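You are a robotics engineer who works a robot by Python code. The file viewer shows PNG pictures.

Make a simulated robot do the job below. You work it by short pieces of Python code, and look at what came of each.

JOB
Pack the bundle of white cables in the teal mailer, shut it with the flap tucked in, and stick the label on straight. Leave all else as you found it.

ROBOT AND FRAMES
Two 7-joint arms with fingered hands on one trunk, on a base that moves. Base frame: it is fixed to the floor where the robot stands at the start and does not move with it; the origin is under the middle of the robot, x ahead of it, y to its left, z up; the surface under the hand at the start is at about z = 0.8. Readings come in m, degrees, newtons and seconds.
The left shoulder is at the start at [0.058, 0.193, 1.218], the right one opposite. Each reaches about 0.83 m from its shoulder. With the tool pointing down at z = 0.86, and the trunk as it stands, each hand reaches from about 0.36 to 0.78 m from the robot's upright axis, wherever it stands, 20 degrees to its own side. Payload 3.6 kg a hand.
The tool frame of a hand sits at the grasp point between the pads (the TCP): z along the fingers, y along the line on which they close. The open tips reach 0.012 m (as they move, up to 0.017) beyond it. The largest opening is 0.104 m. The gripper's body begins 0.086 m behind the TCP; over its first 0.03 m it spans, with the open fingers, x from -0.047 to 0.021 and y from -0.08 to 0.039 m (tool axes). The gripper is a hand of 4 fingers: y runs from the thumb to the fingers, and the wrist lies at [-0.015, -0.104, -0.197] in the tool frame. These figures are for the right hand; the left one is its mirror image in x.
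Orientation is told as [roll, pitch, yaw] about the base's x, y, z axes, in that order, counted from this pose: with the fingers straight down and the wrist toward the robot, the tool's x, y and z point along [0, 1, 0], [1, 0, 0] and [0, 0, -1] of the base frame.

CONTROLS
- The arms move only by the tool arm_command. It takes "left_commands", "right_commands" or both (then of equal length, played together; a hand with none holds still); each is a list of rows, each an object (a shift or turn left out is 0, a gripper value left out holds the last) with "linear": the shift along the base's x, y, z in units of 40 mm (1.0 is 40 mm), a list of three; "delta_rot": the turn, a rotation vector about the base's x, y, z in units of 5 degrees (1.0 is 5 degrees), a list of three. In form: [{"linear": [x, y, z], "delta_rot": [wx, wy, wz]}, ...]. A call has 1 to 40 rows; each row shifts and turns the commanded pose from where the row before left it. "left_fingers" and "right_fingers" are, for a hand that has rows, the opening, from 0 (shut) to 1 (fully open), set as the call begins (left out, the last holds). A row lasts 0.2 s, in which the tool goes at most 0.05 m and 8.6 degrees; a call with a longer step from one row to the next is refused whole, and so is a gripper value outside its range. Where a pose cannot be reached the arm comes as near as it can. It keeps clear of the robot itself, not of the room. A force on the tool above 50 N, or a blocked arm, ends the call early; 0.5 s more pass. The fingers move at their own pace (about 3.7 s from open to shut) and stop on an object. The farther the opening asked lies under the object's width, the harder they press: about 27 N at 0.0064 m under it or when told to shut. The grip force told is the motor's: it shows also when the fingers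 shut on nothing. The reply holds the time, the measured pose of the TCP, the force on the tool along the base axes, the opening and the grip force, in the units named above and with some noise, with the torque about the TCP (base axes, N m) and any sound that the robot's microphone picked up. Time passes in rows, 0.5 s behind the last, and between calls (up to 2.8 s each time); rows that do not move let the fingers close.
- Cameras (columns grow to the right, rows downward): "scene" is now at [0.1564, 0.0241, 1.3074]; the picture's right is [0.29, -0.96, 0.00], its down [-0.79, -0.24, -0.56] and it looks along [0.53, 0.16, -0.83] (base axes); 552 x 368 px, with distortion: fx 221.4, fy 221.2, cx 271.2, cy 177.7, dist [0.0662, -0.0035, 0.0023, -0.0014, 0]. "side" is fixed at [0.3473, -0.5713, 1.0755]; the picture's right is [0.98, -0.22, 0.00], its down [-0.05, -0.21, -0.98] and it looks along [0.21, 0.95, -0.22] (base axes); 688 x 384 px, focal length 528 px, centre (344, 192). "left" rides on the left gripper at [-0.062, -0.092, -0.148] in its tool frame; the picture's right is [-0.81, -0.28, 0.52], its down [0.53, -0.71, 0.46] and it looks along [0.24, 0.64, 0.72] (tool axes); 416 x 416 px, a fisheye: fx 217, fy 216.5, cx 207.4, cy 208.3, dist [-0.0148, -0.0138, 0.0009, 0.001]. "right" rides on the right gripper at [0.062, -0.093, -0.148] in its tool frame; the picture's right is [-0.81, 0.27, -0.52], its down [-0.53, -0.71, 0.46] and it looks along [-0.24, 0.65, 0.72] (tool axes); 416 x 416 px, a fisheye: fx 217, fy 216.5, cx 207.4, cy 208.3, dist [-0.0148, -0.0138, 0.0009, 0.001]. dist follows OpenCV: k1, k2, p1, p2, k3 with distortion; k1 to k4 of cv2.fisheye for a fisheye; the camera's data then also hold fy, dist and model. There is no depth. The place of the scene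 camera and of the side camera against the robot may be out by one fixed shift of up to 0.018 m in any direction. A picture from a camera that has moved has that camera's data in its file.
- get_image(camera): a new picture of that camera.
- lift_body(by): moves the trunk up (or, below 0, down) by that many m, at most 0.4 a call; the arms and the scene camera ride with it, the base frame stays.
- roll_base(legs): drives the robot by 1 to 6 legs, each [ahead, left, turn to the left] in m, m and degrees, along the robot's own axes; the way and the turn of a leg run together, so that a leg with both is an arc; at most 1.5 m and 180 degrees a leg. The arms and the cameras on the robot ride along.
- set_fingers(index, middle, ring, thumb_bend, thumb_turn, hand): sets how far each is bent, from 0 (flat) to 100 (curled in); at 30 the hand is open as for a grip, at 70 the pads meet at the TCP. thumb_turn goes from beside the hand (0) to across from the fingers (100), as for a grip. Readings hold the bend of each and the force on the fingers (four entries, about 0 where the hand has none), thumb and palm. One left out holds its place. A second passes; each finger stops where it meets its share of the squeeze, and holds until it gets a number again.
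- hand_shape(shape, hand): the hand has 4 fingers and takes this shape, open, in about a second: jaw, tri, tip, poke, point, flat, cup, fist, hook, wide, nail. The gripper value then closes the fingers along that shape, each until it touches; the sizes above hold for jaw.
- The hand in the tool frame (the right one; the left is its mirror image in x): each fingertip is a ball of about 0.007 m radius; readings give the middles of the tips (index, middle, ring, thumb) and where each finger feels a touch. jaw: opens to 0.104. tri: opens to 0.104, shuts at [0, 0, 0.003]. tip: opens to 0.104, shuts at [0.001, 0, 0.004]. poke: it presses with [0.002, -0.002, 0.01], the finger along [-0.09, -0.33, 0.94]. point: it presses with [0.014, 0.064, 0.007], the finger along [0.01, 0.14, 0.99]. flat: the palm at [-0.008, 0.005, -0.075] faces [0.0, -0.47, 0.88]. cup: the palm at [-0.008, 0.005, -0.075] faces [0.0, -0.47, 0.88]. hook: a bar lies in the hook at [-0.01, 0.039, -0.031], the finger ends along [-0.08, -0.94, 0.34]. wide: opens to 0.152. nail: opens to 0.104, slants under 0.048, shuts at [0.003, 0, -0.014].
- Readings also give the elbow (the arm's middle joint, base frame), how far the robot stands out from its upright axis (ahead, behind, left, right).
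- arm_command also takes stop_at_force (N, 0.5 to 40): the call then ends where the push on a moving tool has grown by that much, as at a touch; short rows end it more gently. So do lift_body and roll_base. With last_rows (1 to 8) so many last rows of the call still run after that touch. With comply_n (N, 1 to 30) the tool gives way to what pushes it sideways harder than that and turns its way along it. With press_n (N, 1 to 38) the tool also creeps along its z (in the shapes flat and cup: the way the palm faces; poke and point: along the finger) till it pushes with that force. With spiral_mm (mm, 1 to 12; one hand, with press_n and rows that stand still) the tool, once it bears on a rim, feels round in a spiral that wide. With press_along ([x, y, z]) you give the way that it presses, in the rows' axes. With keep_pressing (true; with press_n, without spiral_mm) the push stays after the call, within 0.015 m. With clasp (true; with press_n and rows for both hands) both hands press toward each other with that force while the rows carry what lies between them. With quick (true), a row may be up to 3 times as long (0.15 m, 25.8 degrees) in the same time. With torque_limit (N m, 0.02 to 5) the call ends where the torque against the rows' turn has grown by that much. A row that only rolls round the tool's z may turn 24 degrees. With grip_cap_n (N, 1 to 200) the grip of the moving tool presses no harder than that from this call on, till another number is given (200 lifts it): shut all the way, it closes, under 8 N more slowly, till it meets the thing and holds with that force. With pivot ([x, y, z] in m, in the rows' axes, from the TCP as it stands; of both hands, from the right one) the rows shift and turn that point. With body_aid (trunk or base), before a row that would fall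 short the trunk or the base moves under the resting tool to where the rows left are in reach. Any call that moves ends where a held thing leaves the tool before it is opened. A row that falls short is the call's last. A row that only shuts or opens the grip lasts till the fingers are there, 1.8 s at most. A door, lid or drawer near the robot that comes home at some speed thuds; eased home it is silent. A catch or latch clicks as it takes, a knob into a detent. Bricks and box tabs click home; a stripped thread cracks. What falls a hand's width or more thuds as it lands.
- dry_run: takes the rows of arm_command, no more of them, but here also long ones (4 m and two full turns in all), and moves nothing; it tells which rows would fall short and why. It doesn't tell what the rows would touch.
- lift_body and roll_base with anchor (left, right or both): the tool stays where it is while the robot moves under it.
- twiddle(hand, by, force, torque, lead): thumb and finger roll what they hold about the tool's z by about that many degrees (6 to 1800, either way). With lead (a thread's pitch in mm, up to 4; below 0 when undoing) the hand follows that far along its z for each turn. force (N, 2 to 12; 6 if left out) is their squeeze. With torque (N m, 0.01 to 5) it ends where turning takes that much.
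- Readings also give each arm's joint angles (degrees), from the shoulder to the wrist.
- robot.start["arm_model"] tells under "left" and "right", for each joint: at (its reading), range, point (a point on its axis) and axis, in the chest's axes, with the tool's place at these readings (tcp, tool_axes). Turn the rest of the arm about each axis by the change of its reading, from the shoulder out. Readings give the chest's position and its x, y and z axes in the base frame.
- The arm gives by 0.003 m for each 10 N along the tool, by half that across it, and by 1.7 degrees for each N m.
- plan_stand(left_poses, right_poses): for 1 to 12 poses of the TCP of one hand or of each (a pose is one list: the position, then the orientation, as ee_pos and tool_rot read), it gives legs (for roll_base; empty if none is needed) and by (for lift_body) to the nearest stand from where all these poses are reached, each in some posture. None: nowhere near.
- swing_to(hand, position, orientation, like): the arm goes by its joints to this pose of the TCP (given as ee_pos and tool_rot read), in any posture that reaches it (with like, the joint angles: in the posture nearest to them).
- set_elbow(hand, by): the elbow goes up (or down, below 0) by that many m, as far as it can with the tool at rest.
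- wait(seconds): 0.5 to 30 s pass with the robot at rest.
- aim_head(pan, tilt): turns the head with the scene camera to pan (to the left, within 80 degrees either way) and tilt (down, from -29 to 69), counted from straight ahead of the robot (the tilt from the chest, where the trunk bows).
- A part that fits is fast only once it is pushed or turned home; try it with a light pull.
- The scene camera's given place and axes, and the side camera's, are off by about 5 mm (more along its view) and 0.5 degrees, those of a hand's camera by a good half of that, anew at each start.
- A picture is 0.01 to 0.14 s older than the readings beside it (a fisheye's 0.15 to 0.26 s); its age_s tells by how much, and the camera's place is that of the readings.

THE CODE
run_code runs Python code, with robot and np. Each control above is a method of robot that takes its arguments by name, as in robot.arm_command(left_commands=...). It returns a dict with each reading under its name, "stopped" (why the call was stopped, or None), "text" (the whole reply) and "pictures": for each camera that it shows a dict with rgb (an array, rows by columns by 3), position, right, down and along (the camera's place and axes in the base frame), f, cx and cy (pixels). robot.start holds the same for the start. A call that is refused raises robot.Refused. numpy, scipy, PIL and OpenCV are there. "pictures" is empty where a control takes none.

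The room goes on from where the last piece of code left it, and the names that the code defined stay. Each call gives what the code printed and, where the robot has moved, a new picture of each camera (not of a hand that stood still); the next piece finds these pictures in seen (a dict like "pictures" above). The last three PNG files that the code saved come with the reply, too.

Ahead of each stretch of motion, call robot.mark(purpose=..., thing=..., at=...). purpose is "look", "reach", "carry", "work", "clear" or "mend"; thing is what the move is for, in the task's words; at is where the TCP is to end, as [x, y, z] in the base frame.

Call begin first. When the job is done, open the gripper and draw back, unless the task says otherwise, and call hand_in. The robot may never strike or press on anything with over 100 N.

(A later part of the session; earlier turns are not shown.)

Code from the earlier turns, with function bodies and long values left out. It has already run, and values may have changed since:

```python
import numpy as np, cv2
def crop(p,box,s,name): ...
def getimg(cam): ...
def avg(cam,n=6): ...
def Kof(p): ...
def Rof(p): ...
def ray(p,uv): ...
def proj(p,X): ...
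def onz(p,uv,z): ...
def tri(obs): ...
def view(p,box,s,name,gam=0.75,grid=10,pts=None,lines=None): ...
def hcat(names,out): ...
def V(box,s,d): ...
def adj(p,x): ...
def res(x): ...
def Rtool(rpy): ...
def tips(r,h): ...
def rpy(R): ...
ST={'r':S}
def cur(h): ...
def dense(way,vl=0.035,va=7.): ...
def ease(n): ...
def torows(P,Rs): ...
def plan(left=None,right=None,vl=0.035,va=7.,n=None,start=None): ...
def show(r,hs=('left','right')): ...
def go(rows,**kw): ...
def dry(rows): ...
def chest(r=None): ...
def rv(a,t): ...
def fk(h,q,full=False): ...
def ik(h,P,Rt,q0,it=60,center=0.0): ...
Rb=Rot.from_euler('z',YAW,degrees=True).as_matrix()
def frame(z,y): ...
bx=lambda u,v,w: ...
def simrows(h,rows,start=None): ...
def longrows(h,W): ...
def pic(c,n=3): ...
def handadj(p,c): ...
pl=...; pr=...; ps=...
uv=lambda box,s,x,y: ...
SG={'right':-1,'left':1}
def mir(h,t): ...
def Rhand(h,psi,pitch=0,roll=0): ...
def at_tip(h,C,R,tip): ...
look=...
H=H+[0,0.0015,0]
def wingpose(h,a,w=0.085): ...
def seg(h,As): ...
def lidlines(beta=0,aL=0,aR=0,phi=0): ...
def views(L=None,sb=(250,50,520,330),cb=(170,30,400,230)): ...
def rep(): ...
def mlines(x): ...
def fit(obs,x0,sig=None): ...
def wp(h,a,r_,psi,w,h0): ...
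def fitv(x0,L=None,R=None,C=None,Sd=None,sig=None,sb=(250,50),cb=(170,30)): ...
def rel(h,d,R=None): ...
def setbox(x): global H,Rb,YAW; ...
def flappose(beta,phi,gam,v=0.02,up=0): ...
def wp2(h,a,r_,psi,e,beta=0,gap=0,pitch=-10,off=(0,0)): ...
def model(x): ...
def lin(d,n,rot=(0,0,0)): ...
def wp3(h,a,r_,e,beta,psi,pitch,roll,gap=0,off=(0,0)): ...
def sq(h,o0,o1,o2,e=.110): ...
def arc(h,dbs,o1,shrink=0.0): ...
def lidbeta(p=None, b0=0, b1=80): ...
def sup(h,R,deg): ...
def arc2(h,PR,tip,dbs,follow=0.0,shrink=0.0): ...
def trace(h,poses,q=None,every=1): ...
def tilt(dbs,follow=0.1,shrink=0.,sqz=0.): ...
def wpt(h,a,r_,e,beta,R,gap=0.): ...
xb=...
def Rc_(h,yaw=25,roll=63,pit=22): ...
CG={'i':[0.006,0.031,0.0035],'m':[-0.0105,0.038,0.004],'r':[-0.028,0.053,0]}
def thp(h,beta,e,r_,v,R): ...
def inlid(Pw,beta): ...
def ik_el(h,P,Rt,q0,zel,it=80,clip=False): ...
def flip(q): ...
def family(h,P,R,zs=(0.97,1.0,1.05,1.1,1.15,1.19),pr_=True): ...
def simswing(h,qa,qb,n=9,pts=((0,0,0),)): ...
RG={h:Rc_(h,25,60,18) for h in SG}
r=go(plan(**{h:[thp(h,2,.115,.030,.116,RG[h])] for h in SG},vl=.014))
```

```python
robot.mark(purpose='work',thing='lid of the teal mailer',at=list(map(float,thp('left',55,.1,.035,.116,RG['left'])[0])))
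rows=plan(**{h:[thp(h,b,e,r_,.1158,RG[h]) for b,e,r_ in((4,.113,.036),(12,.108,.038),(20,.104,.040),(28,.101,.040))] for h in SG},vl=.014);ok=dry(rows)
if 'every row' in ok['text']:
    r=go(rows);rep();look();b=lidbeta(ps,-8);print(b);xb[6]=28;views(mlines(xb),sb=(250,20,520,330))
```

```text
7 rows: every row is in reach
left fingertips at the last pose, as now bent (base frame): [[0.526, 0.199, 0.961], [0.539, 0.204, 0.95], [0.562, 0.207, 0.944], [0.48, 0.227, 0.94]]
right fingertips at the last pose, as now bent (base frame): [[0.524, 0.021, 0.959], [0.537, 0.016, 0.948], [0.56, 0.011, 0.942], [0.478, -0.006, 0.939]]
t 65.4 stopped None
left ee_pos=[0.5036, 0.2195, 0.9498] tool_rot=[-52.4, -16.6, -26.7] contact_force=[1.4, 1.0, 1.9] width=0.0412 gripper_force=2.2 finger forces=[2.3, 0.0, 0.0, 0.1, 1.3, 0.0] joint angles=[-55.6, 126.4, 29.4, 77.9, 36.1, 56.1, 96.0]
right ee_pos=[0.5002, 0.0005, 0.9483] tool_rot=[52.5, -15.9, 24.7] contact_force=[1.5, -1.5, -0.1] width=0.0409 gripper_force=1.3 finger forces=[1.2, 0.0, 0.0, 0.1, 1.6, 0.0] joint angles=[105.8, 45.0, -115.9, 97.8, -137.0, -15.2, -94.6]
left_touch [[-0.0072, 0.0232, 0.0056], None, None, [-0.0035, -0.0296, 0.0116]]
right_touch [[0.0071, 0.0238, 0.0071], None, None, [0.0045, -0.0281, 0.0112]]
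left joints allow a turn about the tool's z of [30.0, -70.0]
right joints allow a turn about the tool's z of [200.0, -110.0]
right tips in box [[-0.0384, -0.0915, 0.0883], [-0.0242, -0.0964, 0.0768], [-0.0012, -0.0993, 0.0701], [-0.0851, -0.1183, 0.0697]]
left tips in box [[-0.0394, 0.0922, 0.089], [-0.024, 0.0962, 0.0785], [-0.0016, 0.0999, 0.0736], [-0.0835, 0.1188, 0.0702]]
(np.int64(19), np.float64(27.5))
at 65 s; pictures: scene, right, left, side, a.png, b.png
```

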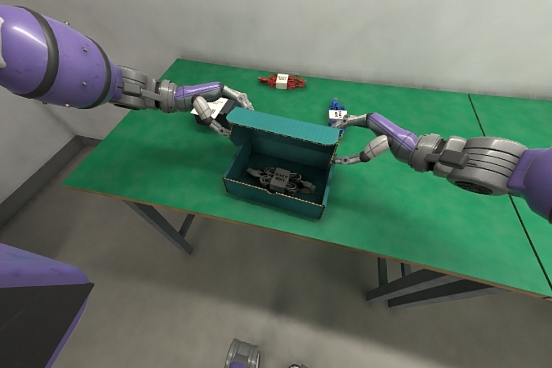

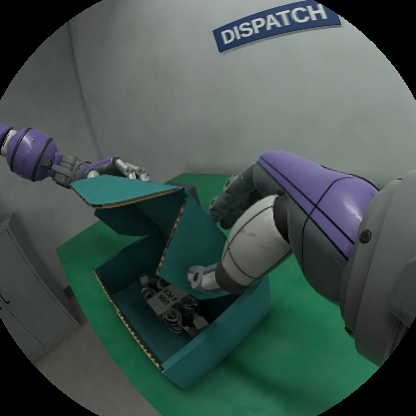

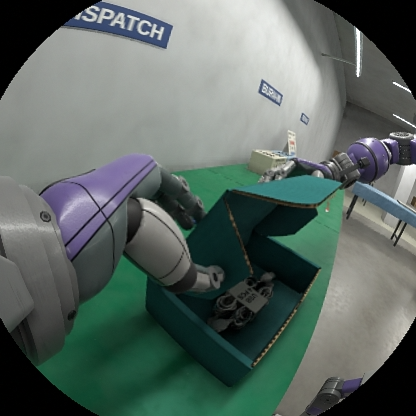

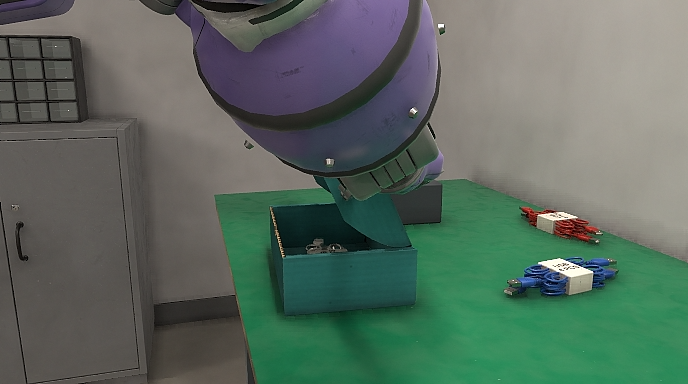

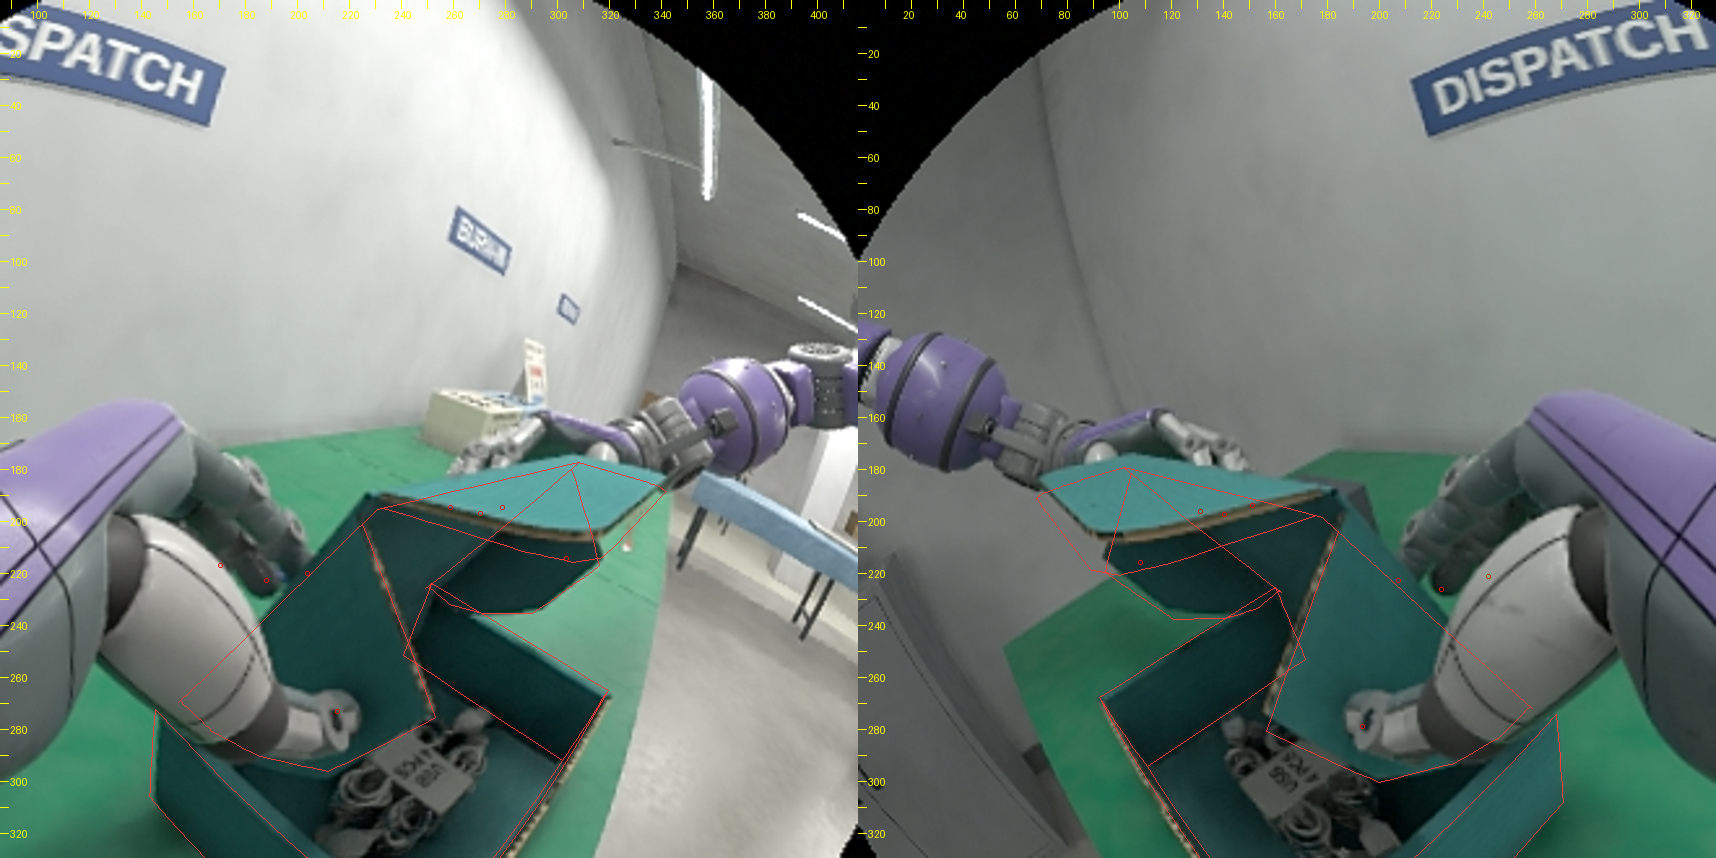

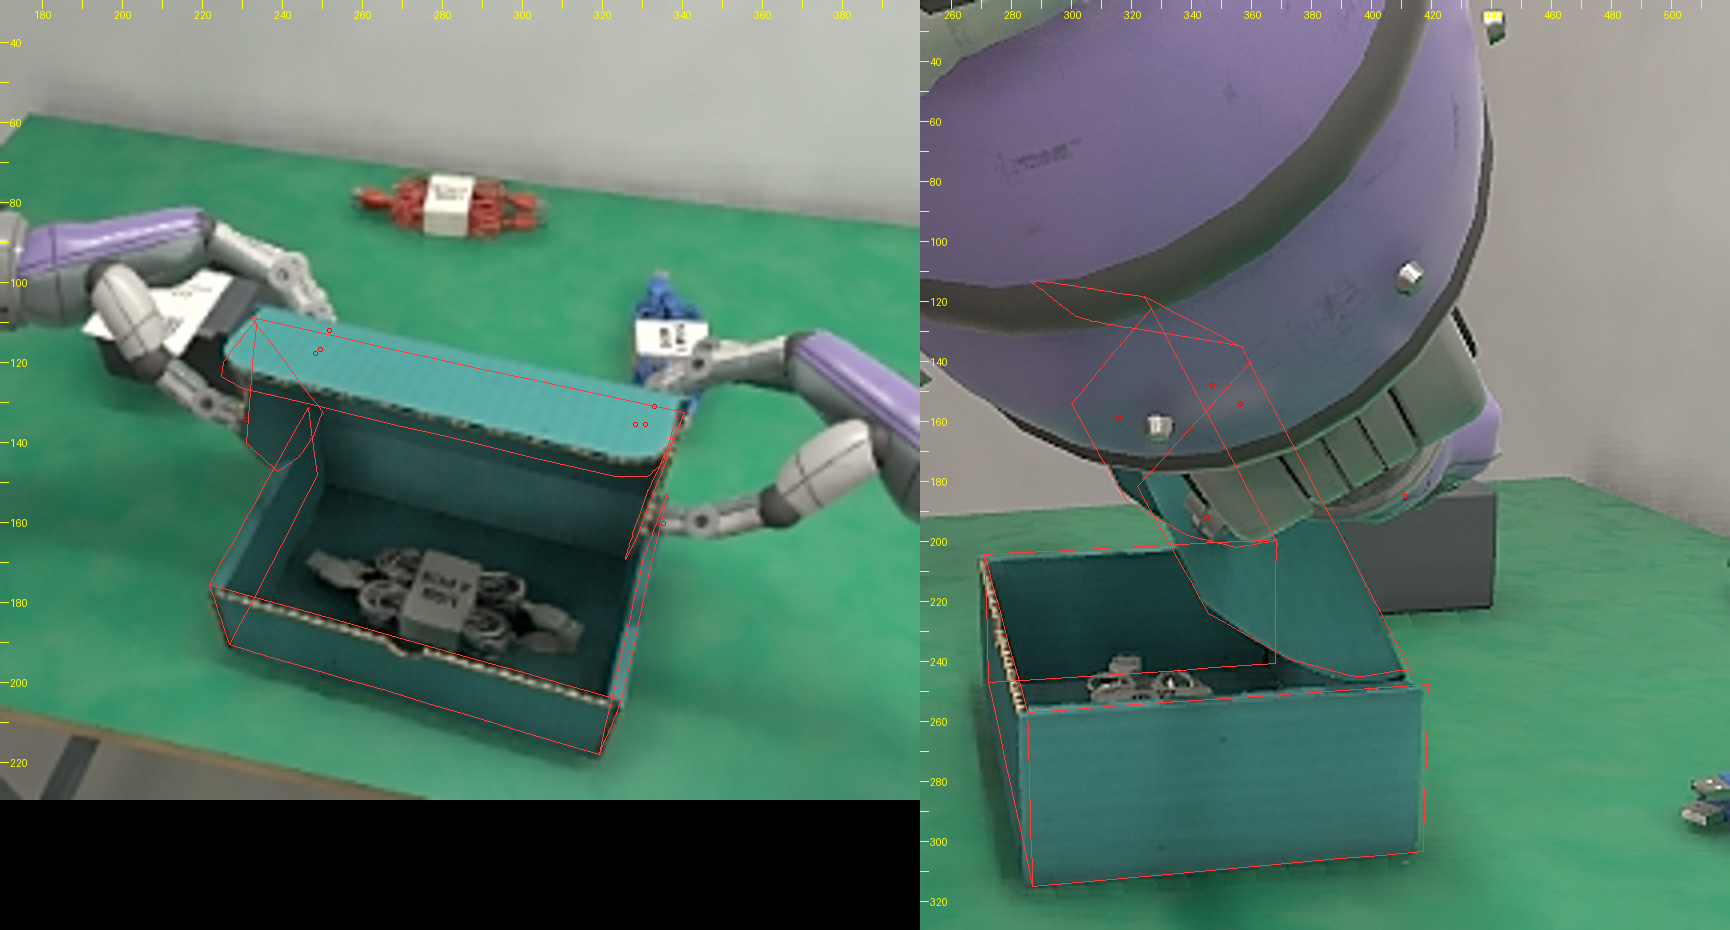

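```python
H=H+Rb@[-0.0015,0,0]; xb[:2]=H[:2]
rows=plan(**{h:[thp(h,b,e,r_,.1172,Rc_(h,25,60,p)) for b,e,r_,p in((36,.102,.040,21),(44,.104,.039,24),(51,.107,.038,27),(58,.110,.037,29))] for h in SG},vl=.014);ok=dry(rows)
if 'every row' in ok['text']:
    r=go(rows);rep();look();b=lidbeta(ps,30);print(b);xb[6:9]=57,92,92;views(mlines(xb),sb=(230,50,500,330))
```

```text
6 rows: every row is in reach
left fingertips at the last pose, as now bent (base frame): [[0.487, 0.199, 0.925], [0.504, 0.204, 0.917], [0.528, 0.207, 0.916], [0.448, 0.228, 0.898]]
right fingertips at the last pose, as now bent (base frame): [[0.485, 0.021, 0.925], [0.502, 0.016, 0.917], [0.525, 0.012, 0.915], [0.444, -0.005, 0.897]]
t 67.1 stopped None
left ee_pos=[0.4693, 0.2179, 0.9126] tool_rot=[-46.8, -26.2, -29.0] contact_force=[0.9, 1.1, 1.3] width=0.0396 gripper_force=1.2 finger forces=[1.8, 0.0, 0.1, 0.0, 1.2, 0.0] joint angles=[-62.2, 122.0, 31.4, 83.0, 41.2, 55.9, 74.7]
right ee_pos=[0.4653, 0.0025, 0.911] tool_rot=[46.7, -26.5, 26.9] contact_force=[1.3, -1.0, 1.6] width=0.0407 gripper_force=0.9 finger forces=[1.7, 0.0, 0.0, 0.1, 1.7, 0.1] joint angles=[82.8, 50.0, -95.9, 102.7, -139.1, -11.1, -117.8]
left_touch [[-0.0049, 0.0237, 0.0065], None, None, [-0.0018, -0.0281, 0.0111]]
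right_touch [[0.005, 0.0246, 0.0069], None, None, [0.0037, -0.0275, 0.0103]]
left joints allow a turn about the tool's z of [30.0, -80.0]
right joints allow a turn about the tool's z of [360.0, -110.0]
right tips in box [[-0.0746, -0.0901, 0.0553], [-0.0583, -0.095, 0.047], [-0.0344, -0.0979, 0.0451], [-0.1153, -0.1172, 0.026]]
left tips in box [[-0.0754, 0.0907, 0.0554], [-0.0574, 0.0938, 0.0482], [-0.0345, 0.0974, 0.0476], [-0.1137, 0.117, 0.0282]]
(np.int64(17), np.float64(48.5))
at 67 s; pictures: scene, right, left, side, a.png, b.png
```

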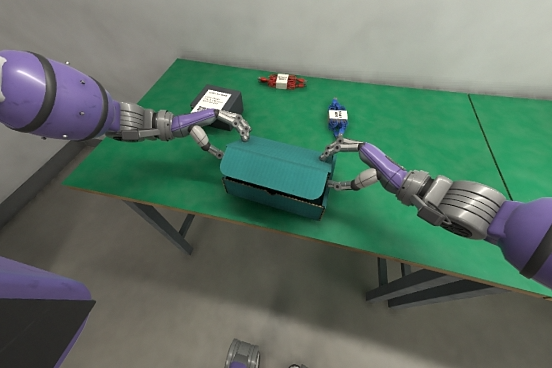

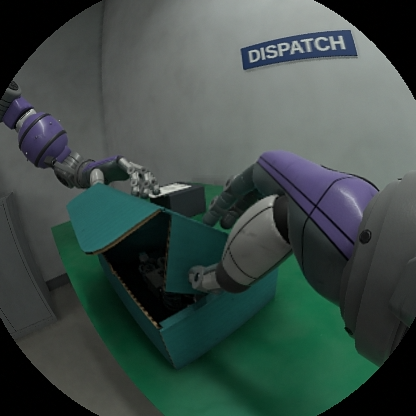

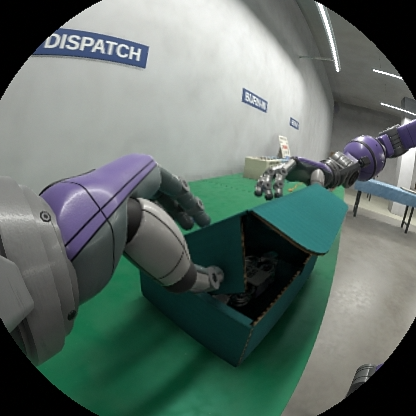

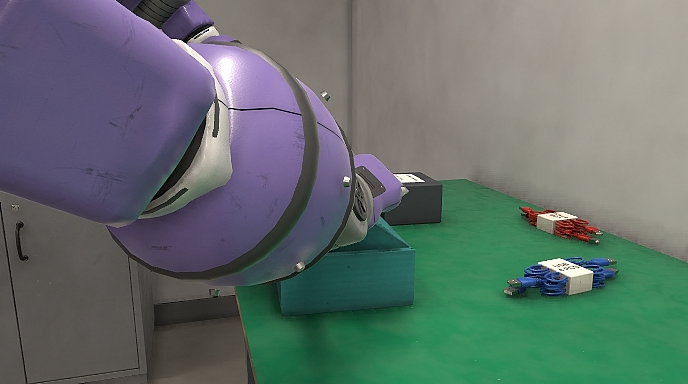

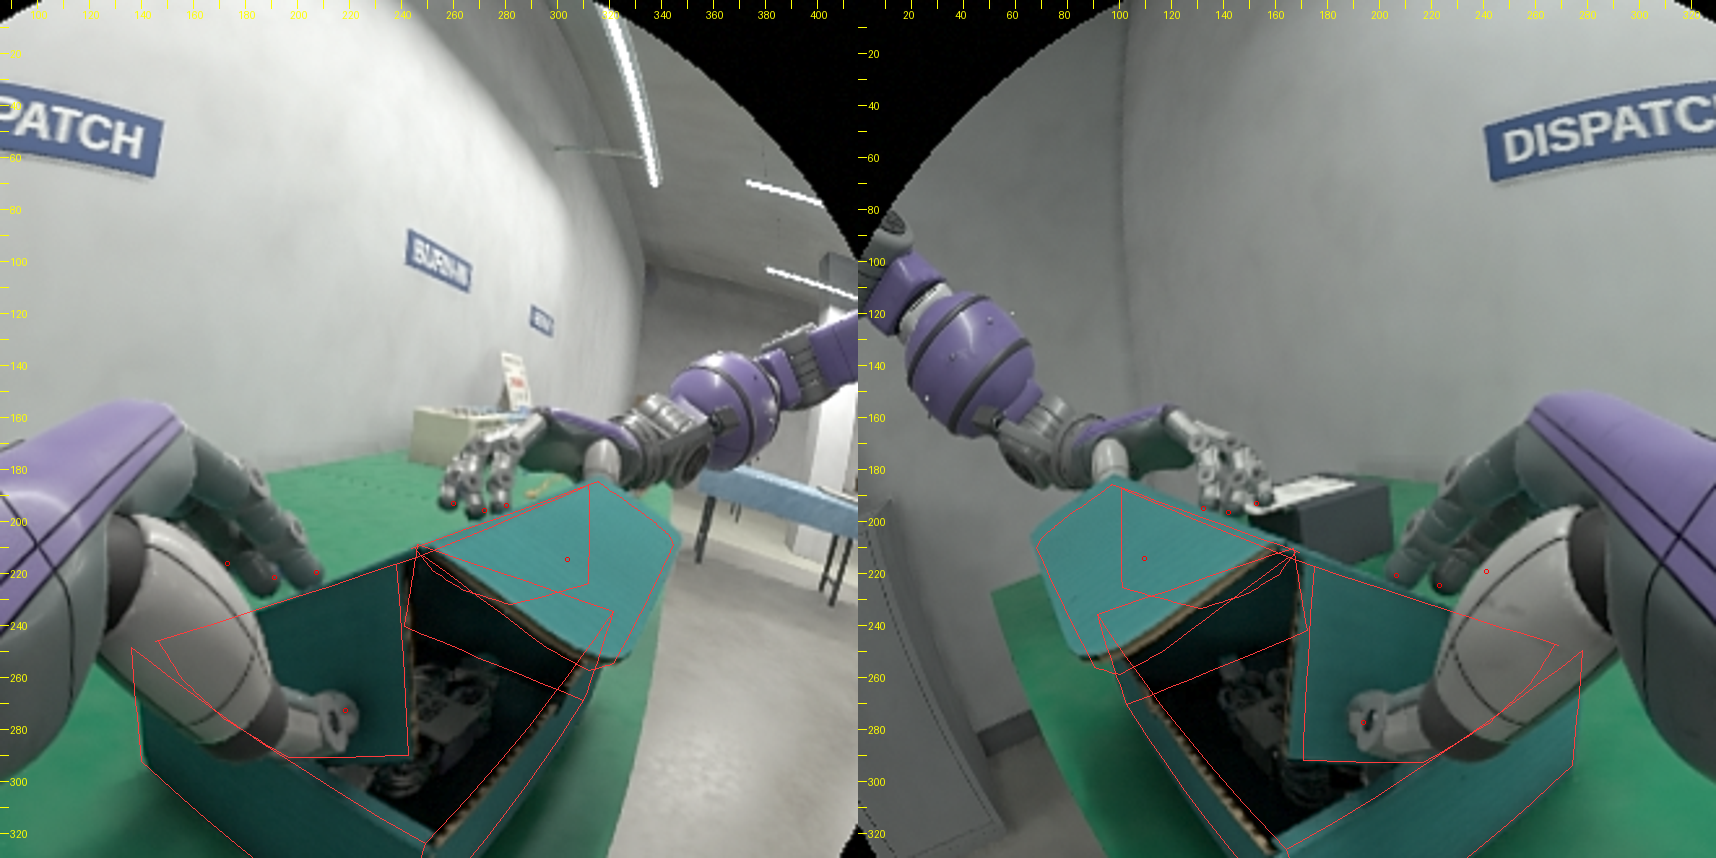

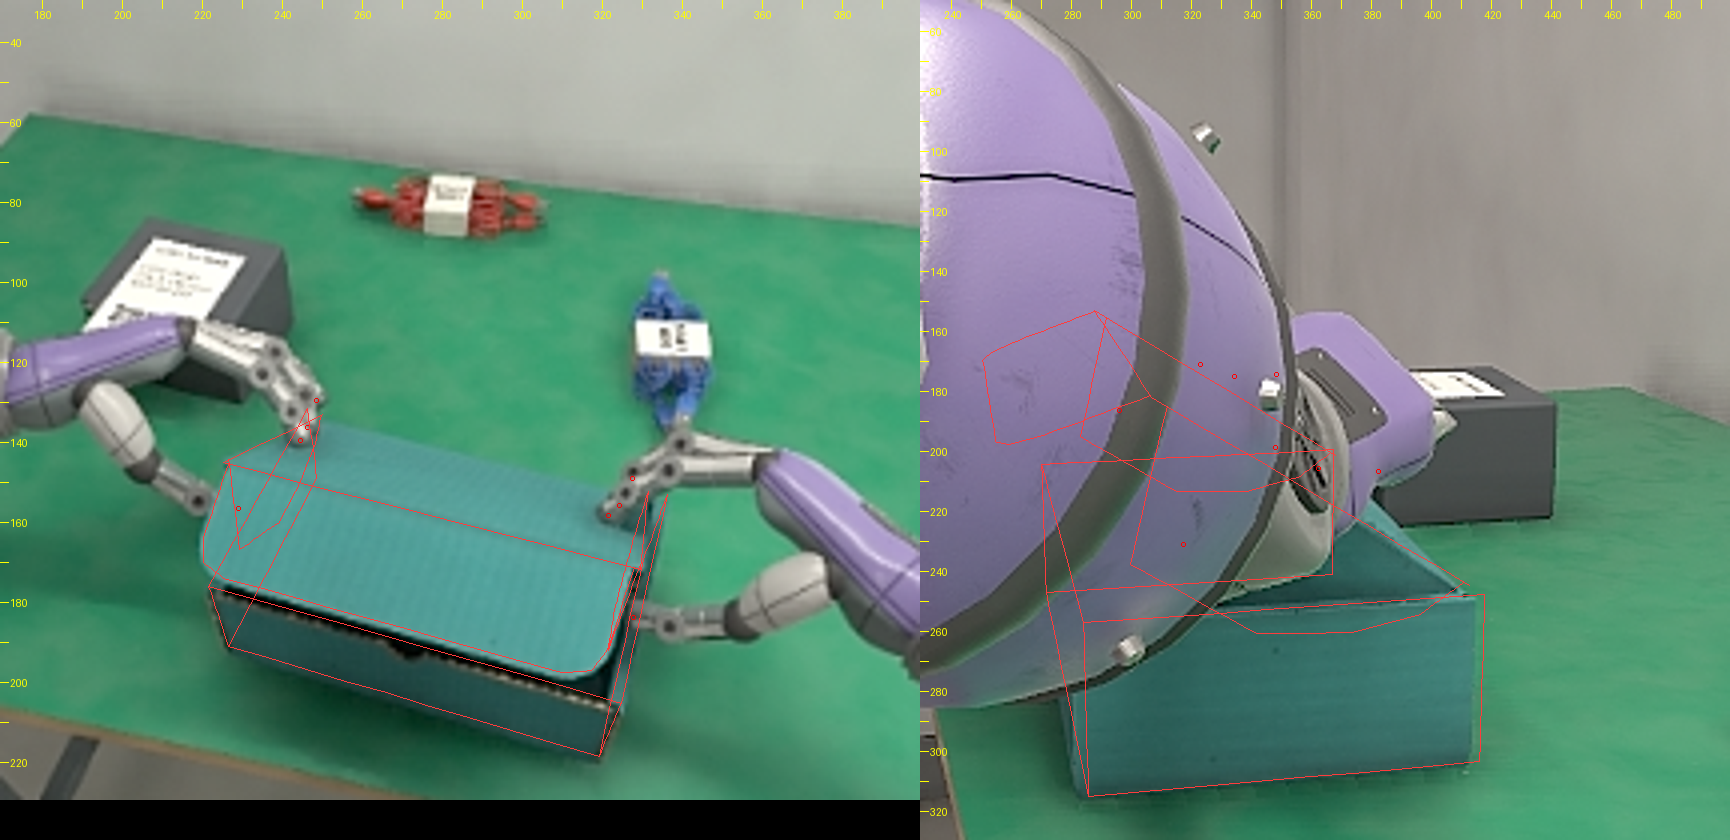

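```python
view(pl,(190,170,370,380),4.5,'t1.png');view(pr,(50,170,230,380),4.5,'t2.png');hcat(['t1.png','t2.png'],'a.png')
def Rt_(pit,roll=25,yaw=8): return Rc_('right',yaw,roll,pit)
THo=np.array([0,-0.055,0.003])
def onflap(beta,phi,r_,off=0.0085,v=-0.03):
    b=np.radians(beta);a=np.radians(beta+phi)
    return np.array([-.149*np.sin(b)-r_*np.sin(a)+off*np.cos(a),v,.149*np.cos(b)+r_*np.cos(a)+off*np.sin(a)])
for phi in(50,70,90,110):
    P,R=at_tip('right',onflap(56,phi,.042),Rt_(10),THo)
    print(phi,onflap(56,phi,.042),{k:inlid(P+R@np.array(t),56) for k,t in CG.items()},'crease in tool',(bx(-.149*np.sin(np.radians(56)),-.045,.149*np.cos(np.radians(56)))-P)@R)
wr=[rel('right',(0.002,-.02,.012)),at_tip('right',(-0.16,-0.135,0.10),Rc_('right',16,42,19),THo),at_tip('right',onflap(56,50,.045,0.025),Rt_(10),THo)]
wr2=[at_tip('right',onflap(56,p,.042),Rt_(10),THo) for p in(50,70,90,110)]+[at_tip('right',onflap(70,110,.042),Rt_(24),THo),at_tip('right',(-.165,-.03,.012),Rt_(-2),THo)]
rows=plan(right=wr,vl=.025);rows2=plan(right=wr2,vl=.012,start={'right':wr[-1]})
ok=dry({k:rows[k]+rows2[k] for k in rows});trace('right',simrows('right',{k:rows[k]+rows2[k] for k in rows}),every=3)
```

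```text
50 [-0.1662 -0.03    0.0799] {'i': array([ 0.1233, -0.0124, -0.0334]), 'm': array([ 0.1116, -0.0261, -0.0343]), 'r': array([ 0.0966, -0.0414, -0.0436])} crease in tool [-0.0206 -0.0148 -0.0021]
70 [-0.1625 -0.03    0.0655] {'i': array([ 0.1121, -0.0124, -0.0236]), 'm': array([ 0.1005, -0.0261, -0.0244]), 'r': array([ 0.0854, -0.0414, -0.0338])} crease in tool [-0.0141 -0.016  -0.0155]
90 [-0.1541 -0.03    0.0533] {'i': array([ 0.0983, -0.0124, -0.0181]), 'm': array([ 0.0866, -0.0261, -0.019 ]), 'r': array([ 0.0716, -0.0414, -0.0283])} crease in tool [-0.0076 -0.0221 -0.0274]
110 [-0.1419 -0.03    0.0446] {'i': array([ 0.0834, -0.0124, -0.0177]), 'm': array([ 0.0718, -0.0261, -0.0186]), 'r': array([ 0.0567, -0.0414, -0.0279])} crease in tool [-0.0018 -0.0325 -0.0364]
23 rows: right hand would fall short: row 17, 18 (row 17: joint 5 at its end (1 is at the shoulder); short by 0.009 m and 5.0 degrees; another posture of the arm reaches the last pose; with body_aid the robot looks for a place from which the rows are in reach)
right fingertips at the last pose, as now bent (base frame): [[0.479, 0.098, 0.881], [0.488, 0.084, 0.873], [0.506, 0.069, 0.869], [0.424, 0.086, 0.882]]
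   [  85.   51.  -98.  103. -139.  -12. -116.] 0.0 [ 0.25 -0.42  1.11]
   [  67.   56.  -65.  124. -141.   25. -115.] 0.0 [ 0.2  -0.44  1.08]
   [  68.   43.  -61.  132. -154.   60. -103.] 0.0 [ 0.24 -0.39  1.05]
   [  73.   23.  -67.  126. -162.   82.  -98.] 0.0 [ 0.29 -0.29  1.03]
   [  71.   24.  -69.  123. -164.   77.  -98.] 0.0006 [ 0.28 -0.29  1.03]
   [  74.   25.  -74.  117. -164.   70.  -95.] 0.0011 [ 0.29 -0.3   1.04]
   [ 128.    0. -144.  119. -164.   67.  -15.] 0.0758 [ 0.37 -0.18  1.27]
   [ 124.   11. -134.  113. -160.   45.  -33.] 0.0 [ 0.37 -0.23  1.25]
   [ 125.   11. -134.  112. -157.   42.  -34.] 0.0 [ 0.37 -0.23  1.26]
at 67 s; pictures: scene, side, a.png
```

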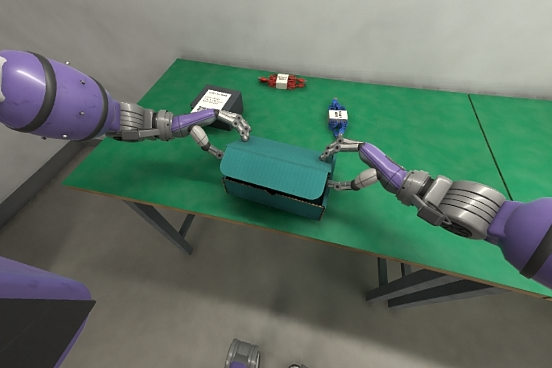

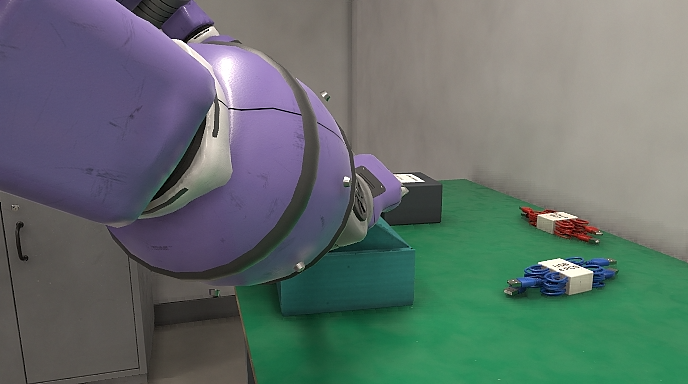

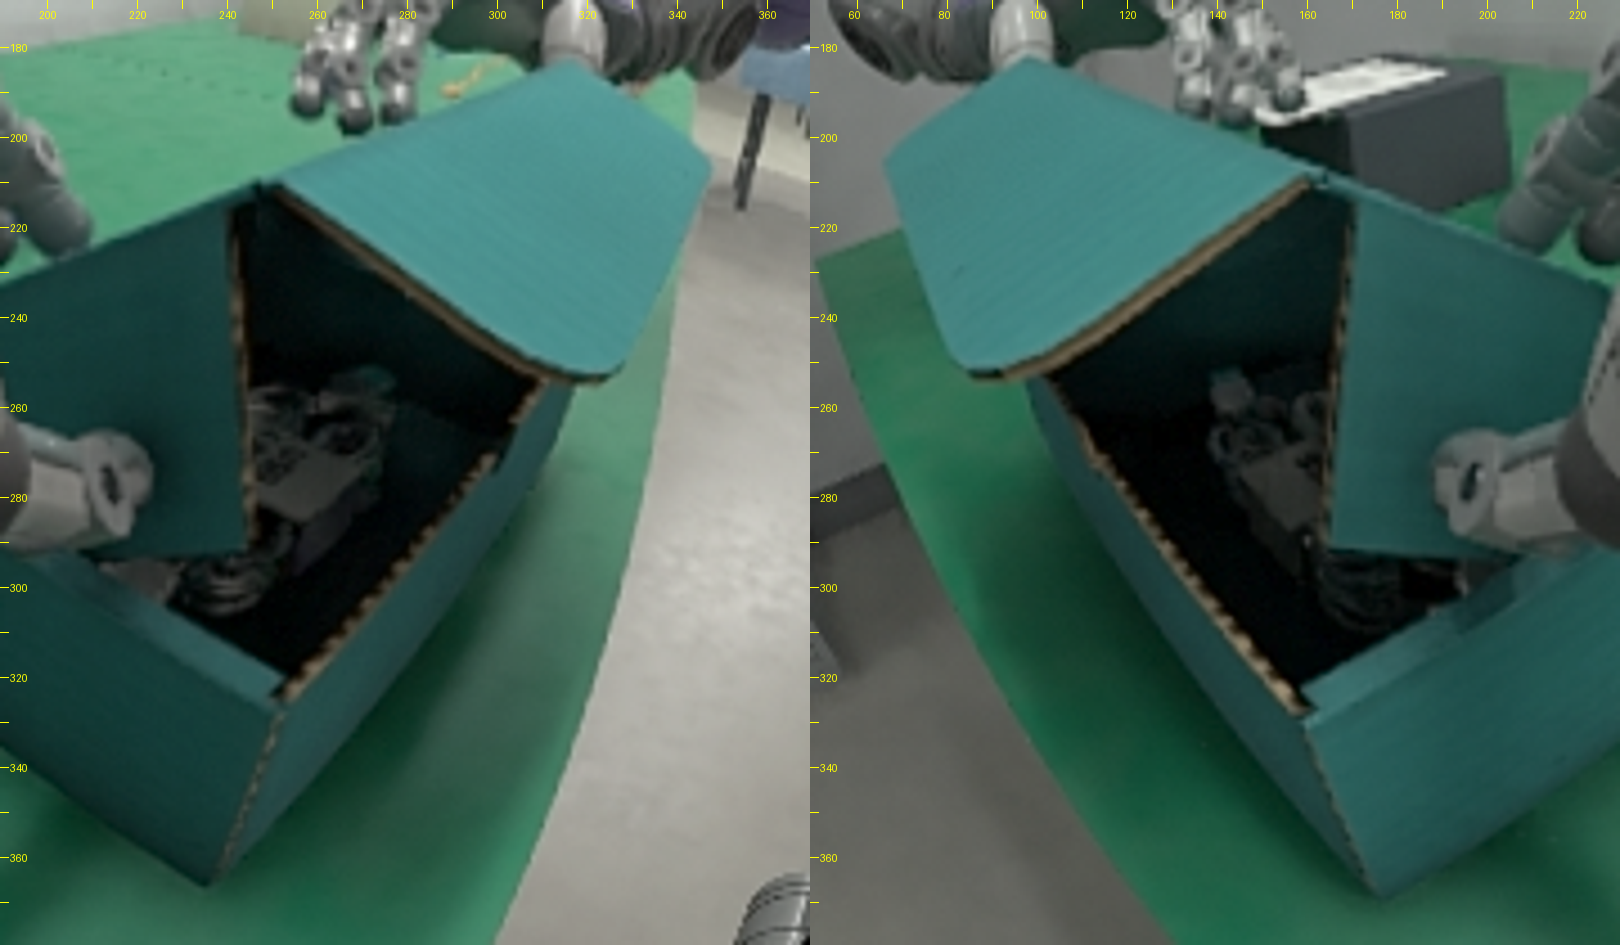

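```python
xb=fit([(pl,V((190,170),4.5,{'FLT':(280,712),'FLB':(208,887),'LTL':(262,182),'WL':(250,552),'TR3-TL3':(675,255),'TL0-TL1':(420,295)})),
(pr,V((50-180,170),4.5,{'FRT':(1306,728),'FRB':(1383,900),'LTR':(1322,178),'WR':(1328,545),'TR3-TL3':(915,260),'TR0-TR1':(1180,280)})),
(pc,V((170,30),4,{'FRB':(599,764),'FRT':(624,712),'FLT':(208,594)})),
(ps,V((230-920/3,50),3,{'FRB':(1076,797),'BRT':(1477,596),'BRB':(1473,764)}))],xb,[.02,.02,.001,.3,.3,10,40,40,40,40])
setbox(xb);rep()
THo=np.array([0,-0.038,0.003]);CG={'i':[0.0065,0.047,0.0035],'m':[-0.0105,0.049,0.004],'r':[-0.028,0.062,-0.001]}
def Rt_(pit,roll=14,yaw=22): return Rc_('right',yaw,roll,pit)
B0=xb[6]
for phi in(50,70,90,110):
    P,R=at_tip('right',onflap(B0,phi,.041),Rt_(7),THo)
    print(phi,{k:inlid(P+R@np.array(t),B0) for k,t in CG.items()})
wr=[rel('right',(0.002,-.022,.012)),at_tip('right',(-0.16,-0.135,0.105),Rc_('right',23,38,17),THo),at_tip('right',onflap(B0,50,.045,0.022),Rt_(7),THo)]
wr2=[at_tip('right',onflap(B0,p,.041),Rt_(7),THo) for p in(50,70,90,110)]+[at_tip('right',onflap(70,110,.041),Rt_(19),THo),at_tip('right',(-.163,-.03,.012),Rt_(-2,5),THo)]
rows=plan(right=wr,vl=.025);rows2=plan(right=wr2,vl=.012,start={'right':wr[-1]})
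ok=dry({k:rows[k]+rows2[k] for k in rows});q=trace('right',simrows('right',{k:rows[k]+rows2[k] for k in rows}),every=3)
for P,R in simrows('right',rows): print((P+R@THo-H)@Rb,inlid(P+R@[.006,.035,.004],B0))
```

```text
fit [ 0.5567  0.1076  0.8708 -0.3154 -0.3435 -1.3565 55.175  88.7406 92.8717
 53.6871] rms 0.8149183577798793
right tips in box [[-0.0699, -0.0893, 0.0553], [-0.0536, -0.0941, 0.047], [-0.0296, -0.0968, 0.0451], [-0.1104, -0.1166, 0.026]]
left tips in box [[-0.0717, 0.0915, 0.0554], [-0.0538, 0.0947, 0.0482], [-0.0309, 0.0985, 0.0476], [-0.1103, 0.1176, 0.0282]]
50 {'i': array([ 0.1257,  0.0078, -0.0258]), 'm': array([ 0.1166, -0.0066, -0.0277]), 'r': array([ 0.103 , -0.0186, -0.0408])}
70 {'i': array([ 0.1148,  0.0078, -0.0161]), 'm': array([ 0.1058, -0.0066, -0.018 ]), 'r': array([ 0.0921, -0.0186, -0.0311])}
90 {'i': array([ 0.1013,  0.0078, -0.0108]), 'm': array([ 0.0923, -0.0066, -0.0127]), 'r': array([ 0.0786, -0.0186, -0.0257])}
110 {'i': array([ 0.0868,  0.0078, -0.0103]), 'm': array([ 0.0777, -0.0066, -0.0122]), 'r': array([ 0.0641, -0.0186, -0.0253])}
22 rows: right hand would fall short: row 18 (row 18: joint 5 at its end (1 is at the shoulder); short by 0.005 m and 2.0 degrees; another posture of the arm reaches the last pose; with body_aid the robot looks for a place from which the rows are in reach)
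right fingertips at the last pose, as now bent (base frame): [[0.454, 0.111, 0.88], [0.468, 0.098, 0.878], [0.489, 0.088, 0.879], [0.404, 0.086, 0.882]]
   [  85.   52.  -98.  103. -139.  -12. -116.] 0.0 [ 0.25 -0.42  1.11]
   [  78.   58.  -76.  126. -140.   25. -114.] 0.0 [ 0.21 -0.44  1.11]
   [  84.   44.  -75.  133. -146.   61. -105.] 0.0 [ 0.27 -0.39  1.1 ]
   [  89.   22.  -80.  124. -149.   82. -101.] 0.0 [ 0.33 -0.28  1.1 ]
   [  87.   23.  -82.  121. -152.   78. -102.] 0.0 [ 0.33 -0.29  1.09]
   [  85.   23.  -83.  116. -155.   72. -104.] 0.0 [ 0.32 -0.29  1.08]
   [ 100.   19. -109.  117. -164.   69.  -80.] 0.0086 [ 0.35 -0.27  1.14]
   [ 105.   16. -107.  111. -142.   67.  -88.] 0.0 [ 0.36 -0.25  1.16]
[-0.1176 -0.1326  0.0254] [ 0.0874 -0.0982 -0.0138]
[-0.1177 -0.1429  0.0367] [ 0.093  -0.1084 -0.0227]
[-0.1306 -0.1419  0.0638] [ 0.1144 -0.1071 -0.0353]
[-0.1494 -0.139   0.0924] [ 0.1416 -0.1047 -0.0457]
[-0.1604 -0.1345  0.1051] [ 0.1535 -0.101  -0.0475]
[-0.1638 -0.1232  0.1061] [ 0.1545 -0.0894 -0.0442]
[-0.1669 -0.1017  0.1058] [ 0.1544 -0.0678 -0.0401]
[-0.1694 -0.0723  0.103 ] [ 0.1524 -0.0387 -0.0342]
[-0.1709 -0.0447  0.0981] [ 0.1489 -0.0115 -0.0277]
[-0.1715 -0.03    0.0945] [ 0.1464  0.003  -0.0236]
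at 67 s; pictures: scene, side
```

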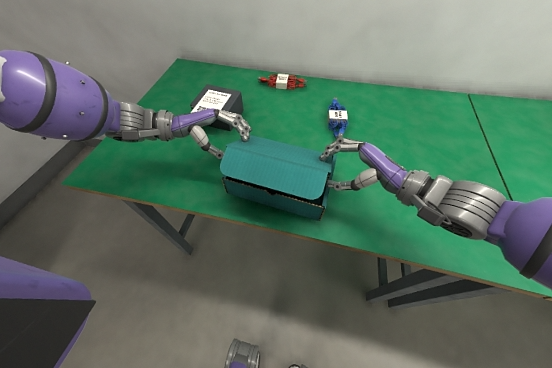

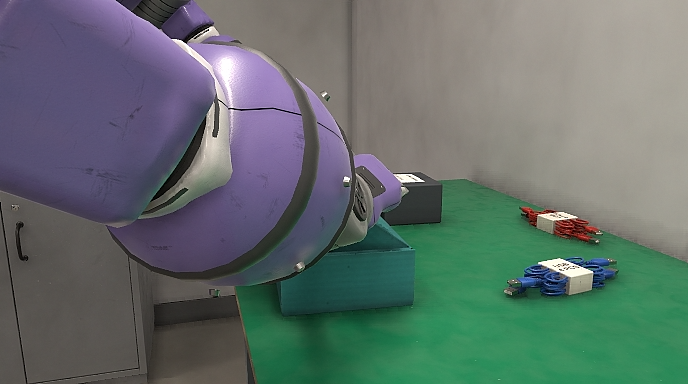

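```python
def Rt_(pit,roll=14,yaw=29): return Rc_('right',yaw,roll,pit)
VT=-0.035
wr=[rel('right',(0.002,-.022,.012)),at_tip('right',(-0.15,-0.135,0.105),Rc_('right',27,34,10),THo),at_tip('right',onflap(B0,53,.045,0.022,VT),Rt_(6),THo)]
wr2=[at_tip('right',onflap(B0,p,.041,v=VT),Rt_(6),THo) for p in(53,70,90,110)]+[at_tip('right',onflap(70,110,.041,v=VT),Rt_(17),THo),at_tip('right',(-.163,VT,.012),Rt_(-2,5),THo)]
rows=plan(right=wr,vl=.025);rows2=plan(right=wr2,vl=.012,start={'right':wr[-1]})
ok=dry({k:rows[k]+rows2[k] for k in rows})
if 'every row' in ok['text']:
    robot.mark(purpose='reach',thing='flap of the teal mailer',at=list(map(float,wr[-1][0])))
    r=go(rows)
    r=robot.set_fingers(index=38,middle=38,ring=30,thumb_bend=47,hand='right');ST['r']=r;show(r);print(r['right_fingertips'])
    rep();look();views(mlines(xb),sb=(200,100,470,330))
```

```text
23 rows: every row is in reach
right fingertips at the last pose, as now bent (base frame): [[0.45, 0.113, 0.88], [0.465, 0.102, 0.878], [0.487, 0.094, 0.879], [0.403, 0.082, 0.882]]
t 67.9 stopped stopped in row 3 (right hand): the held thing left the tool; the commanded pose is now the measured one
right ee_pos=[0.4637, -0.0167, 0.9334] tool_rot=[43.8, -23.0, 27.1] contact_force=[0.2, 0.8, 0.4] width=0.0407 gripper_force=0.0 finger forces=[0.0, 0.0, 0.1, 0.1, 0.0, 0.0] joint angles=[90.8, 54.4, -100.4, 108.5, -139.3, -5.5, -112.8]
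left_touch [[-0.0042, 0.024, 0.0061], None, None, [-0.0036, -0.0285, 0.0106]]
right joints allow a turn about the tool's z of [350.0, -110.0]
stopped in row 3 (right hand) the held thing left the tool; the commanded pose is now the measured one
t 68.8 stopped None
left ee_pos=[0.4685, 0.2199, 0.9126] tool_rot=[-46.8, -26.0, -29.0] contact_force=[1.3, 0.9, 1.7] width=0.0398 gripper_force=1.3 finger forces=[1.8, 0.0, 0.0, 0.0, 1.1, 0.0] joint angles=[-62.1, 122.0, 31.3, 83.0, 41.1, 55.9, 74.9]
right ee_pos=[0.4637, -0.0168, 0.9334] tool_rot=[43.8, -23.0, 27.2] contact_force=[0.5, -1.3, 0.2] width=0.072 gripper_force=0.1 finger forces=[0.1, 0.0, 0.0, 0.0, 0.1, 0.1] joint angles=[90.8, 54.4, -100.3, 108.5, -139.3, -5.6, -112.9]
left_mean force [0.62, 0.8, 1.26]
left_touch [[-0.0048, 0.0239, 0.0056], None, None, [-0.0027, -0.0283, 0.0113]]
right_mean force [0.14, 0.48, -0.04]
[[0.0059, 0.0488, 0.0036], [-0.0109, 0.0468, 0.004], [-0.0282, 0.0604, -0.0005], [0.0001, -0.0386, 0.0036]]
right tips in box [[-0.0543, -0.0994, 0.0828], [-0.0462, -0.1085, 0.0711], [-0.0247, -0.1146, 0.0684], [-0.1216, -0.1408, 0.045]]
left tips in box [[-0.0725, 0.0934, 0.0553], [-0.0547, 0.0967, 0.0481], [-0.0317, 0.1004, 0.0474], [-0.1112, 0.1196, 0.0283]]
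at 69 s; pictures: scene, right, side, a.png, b.png
```

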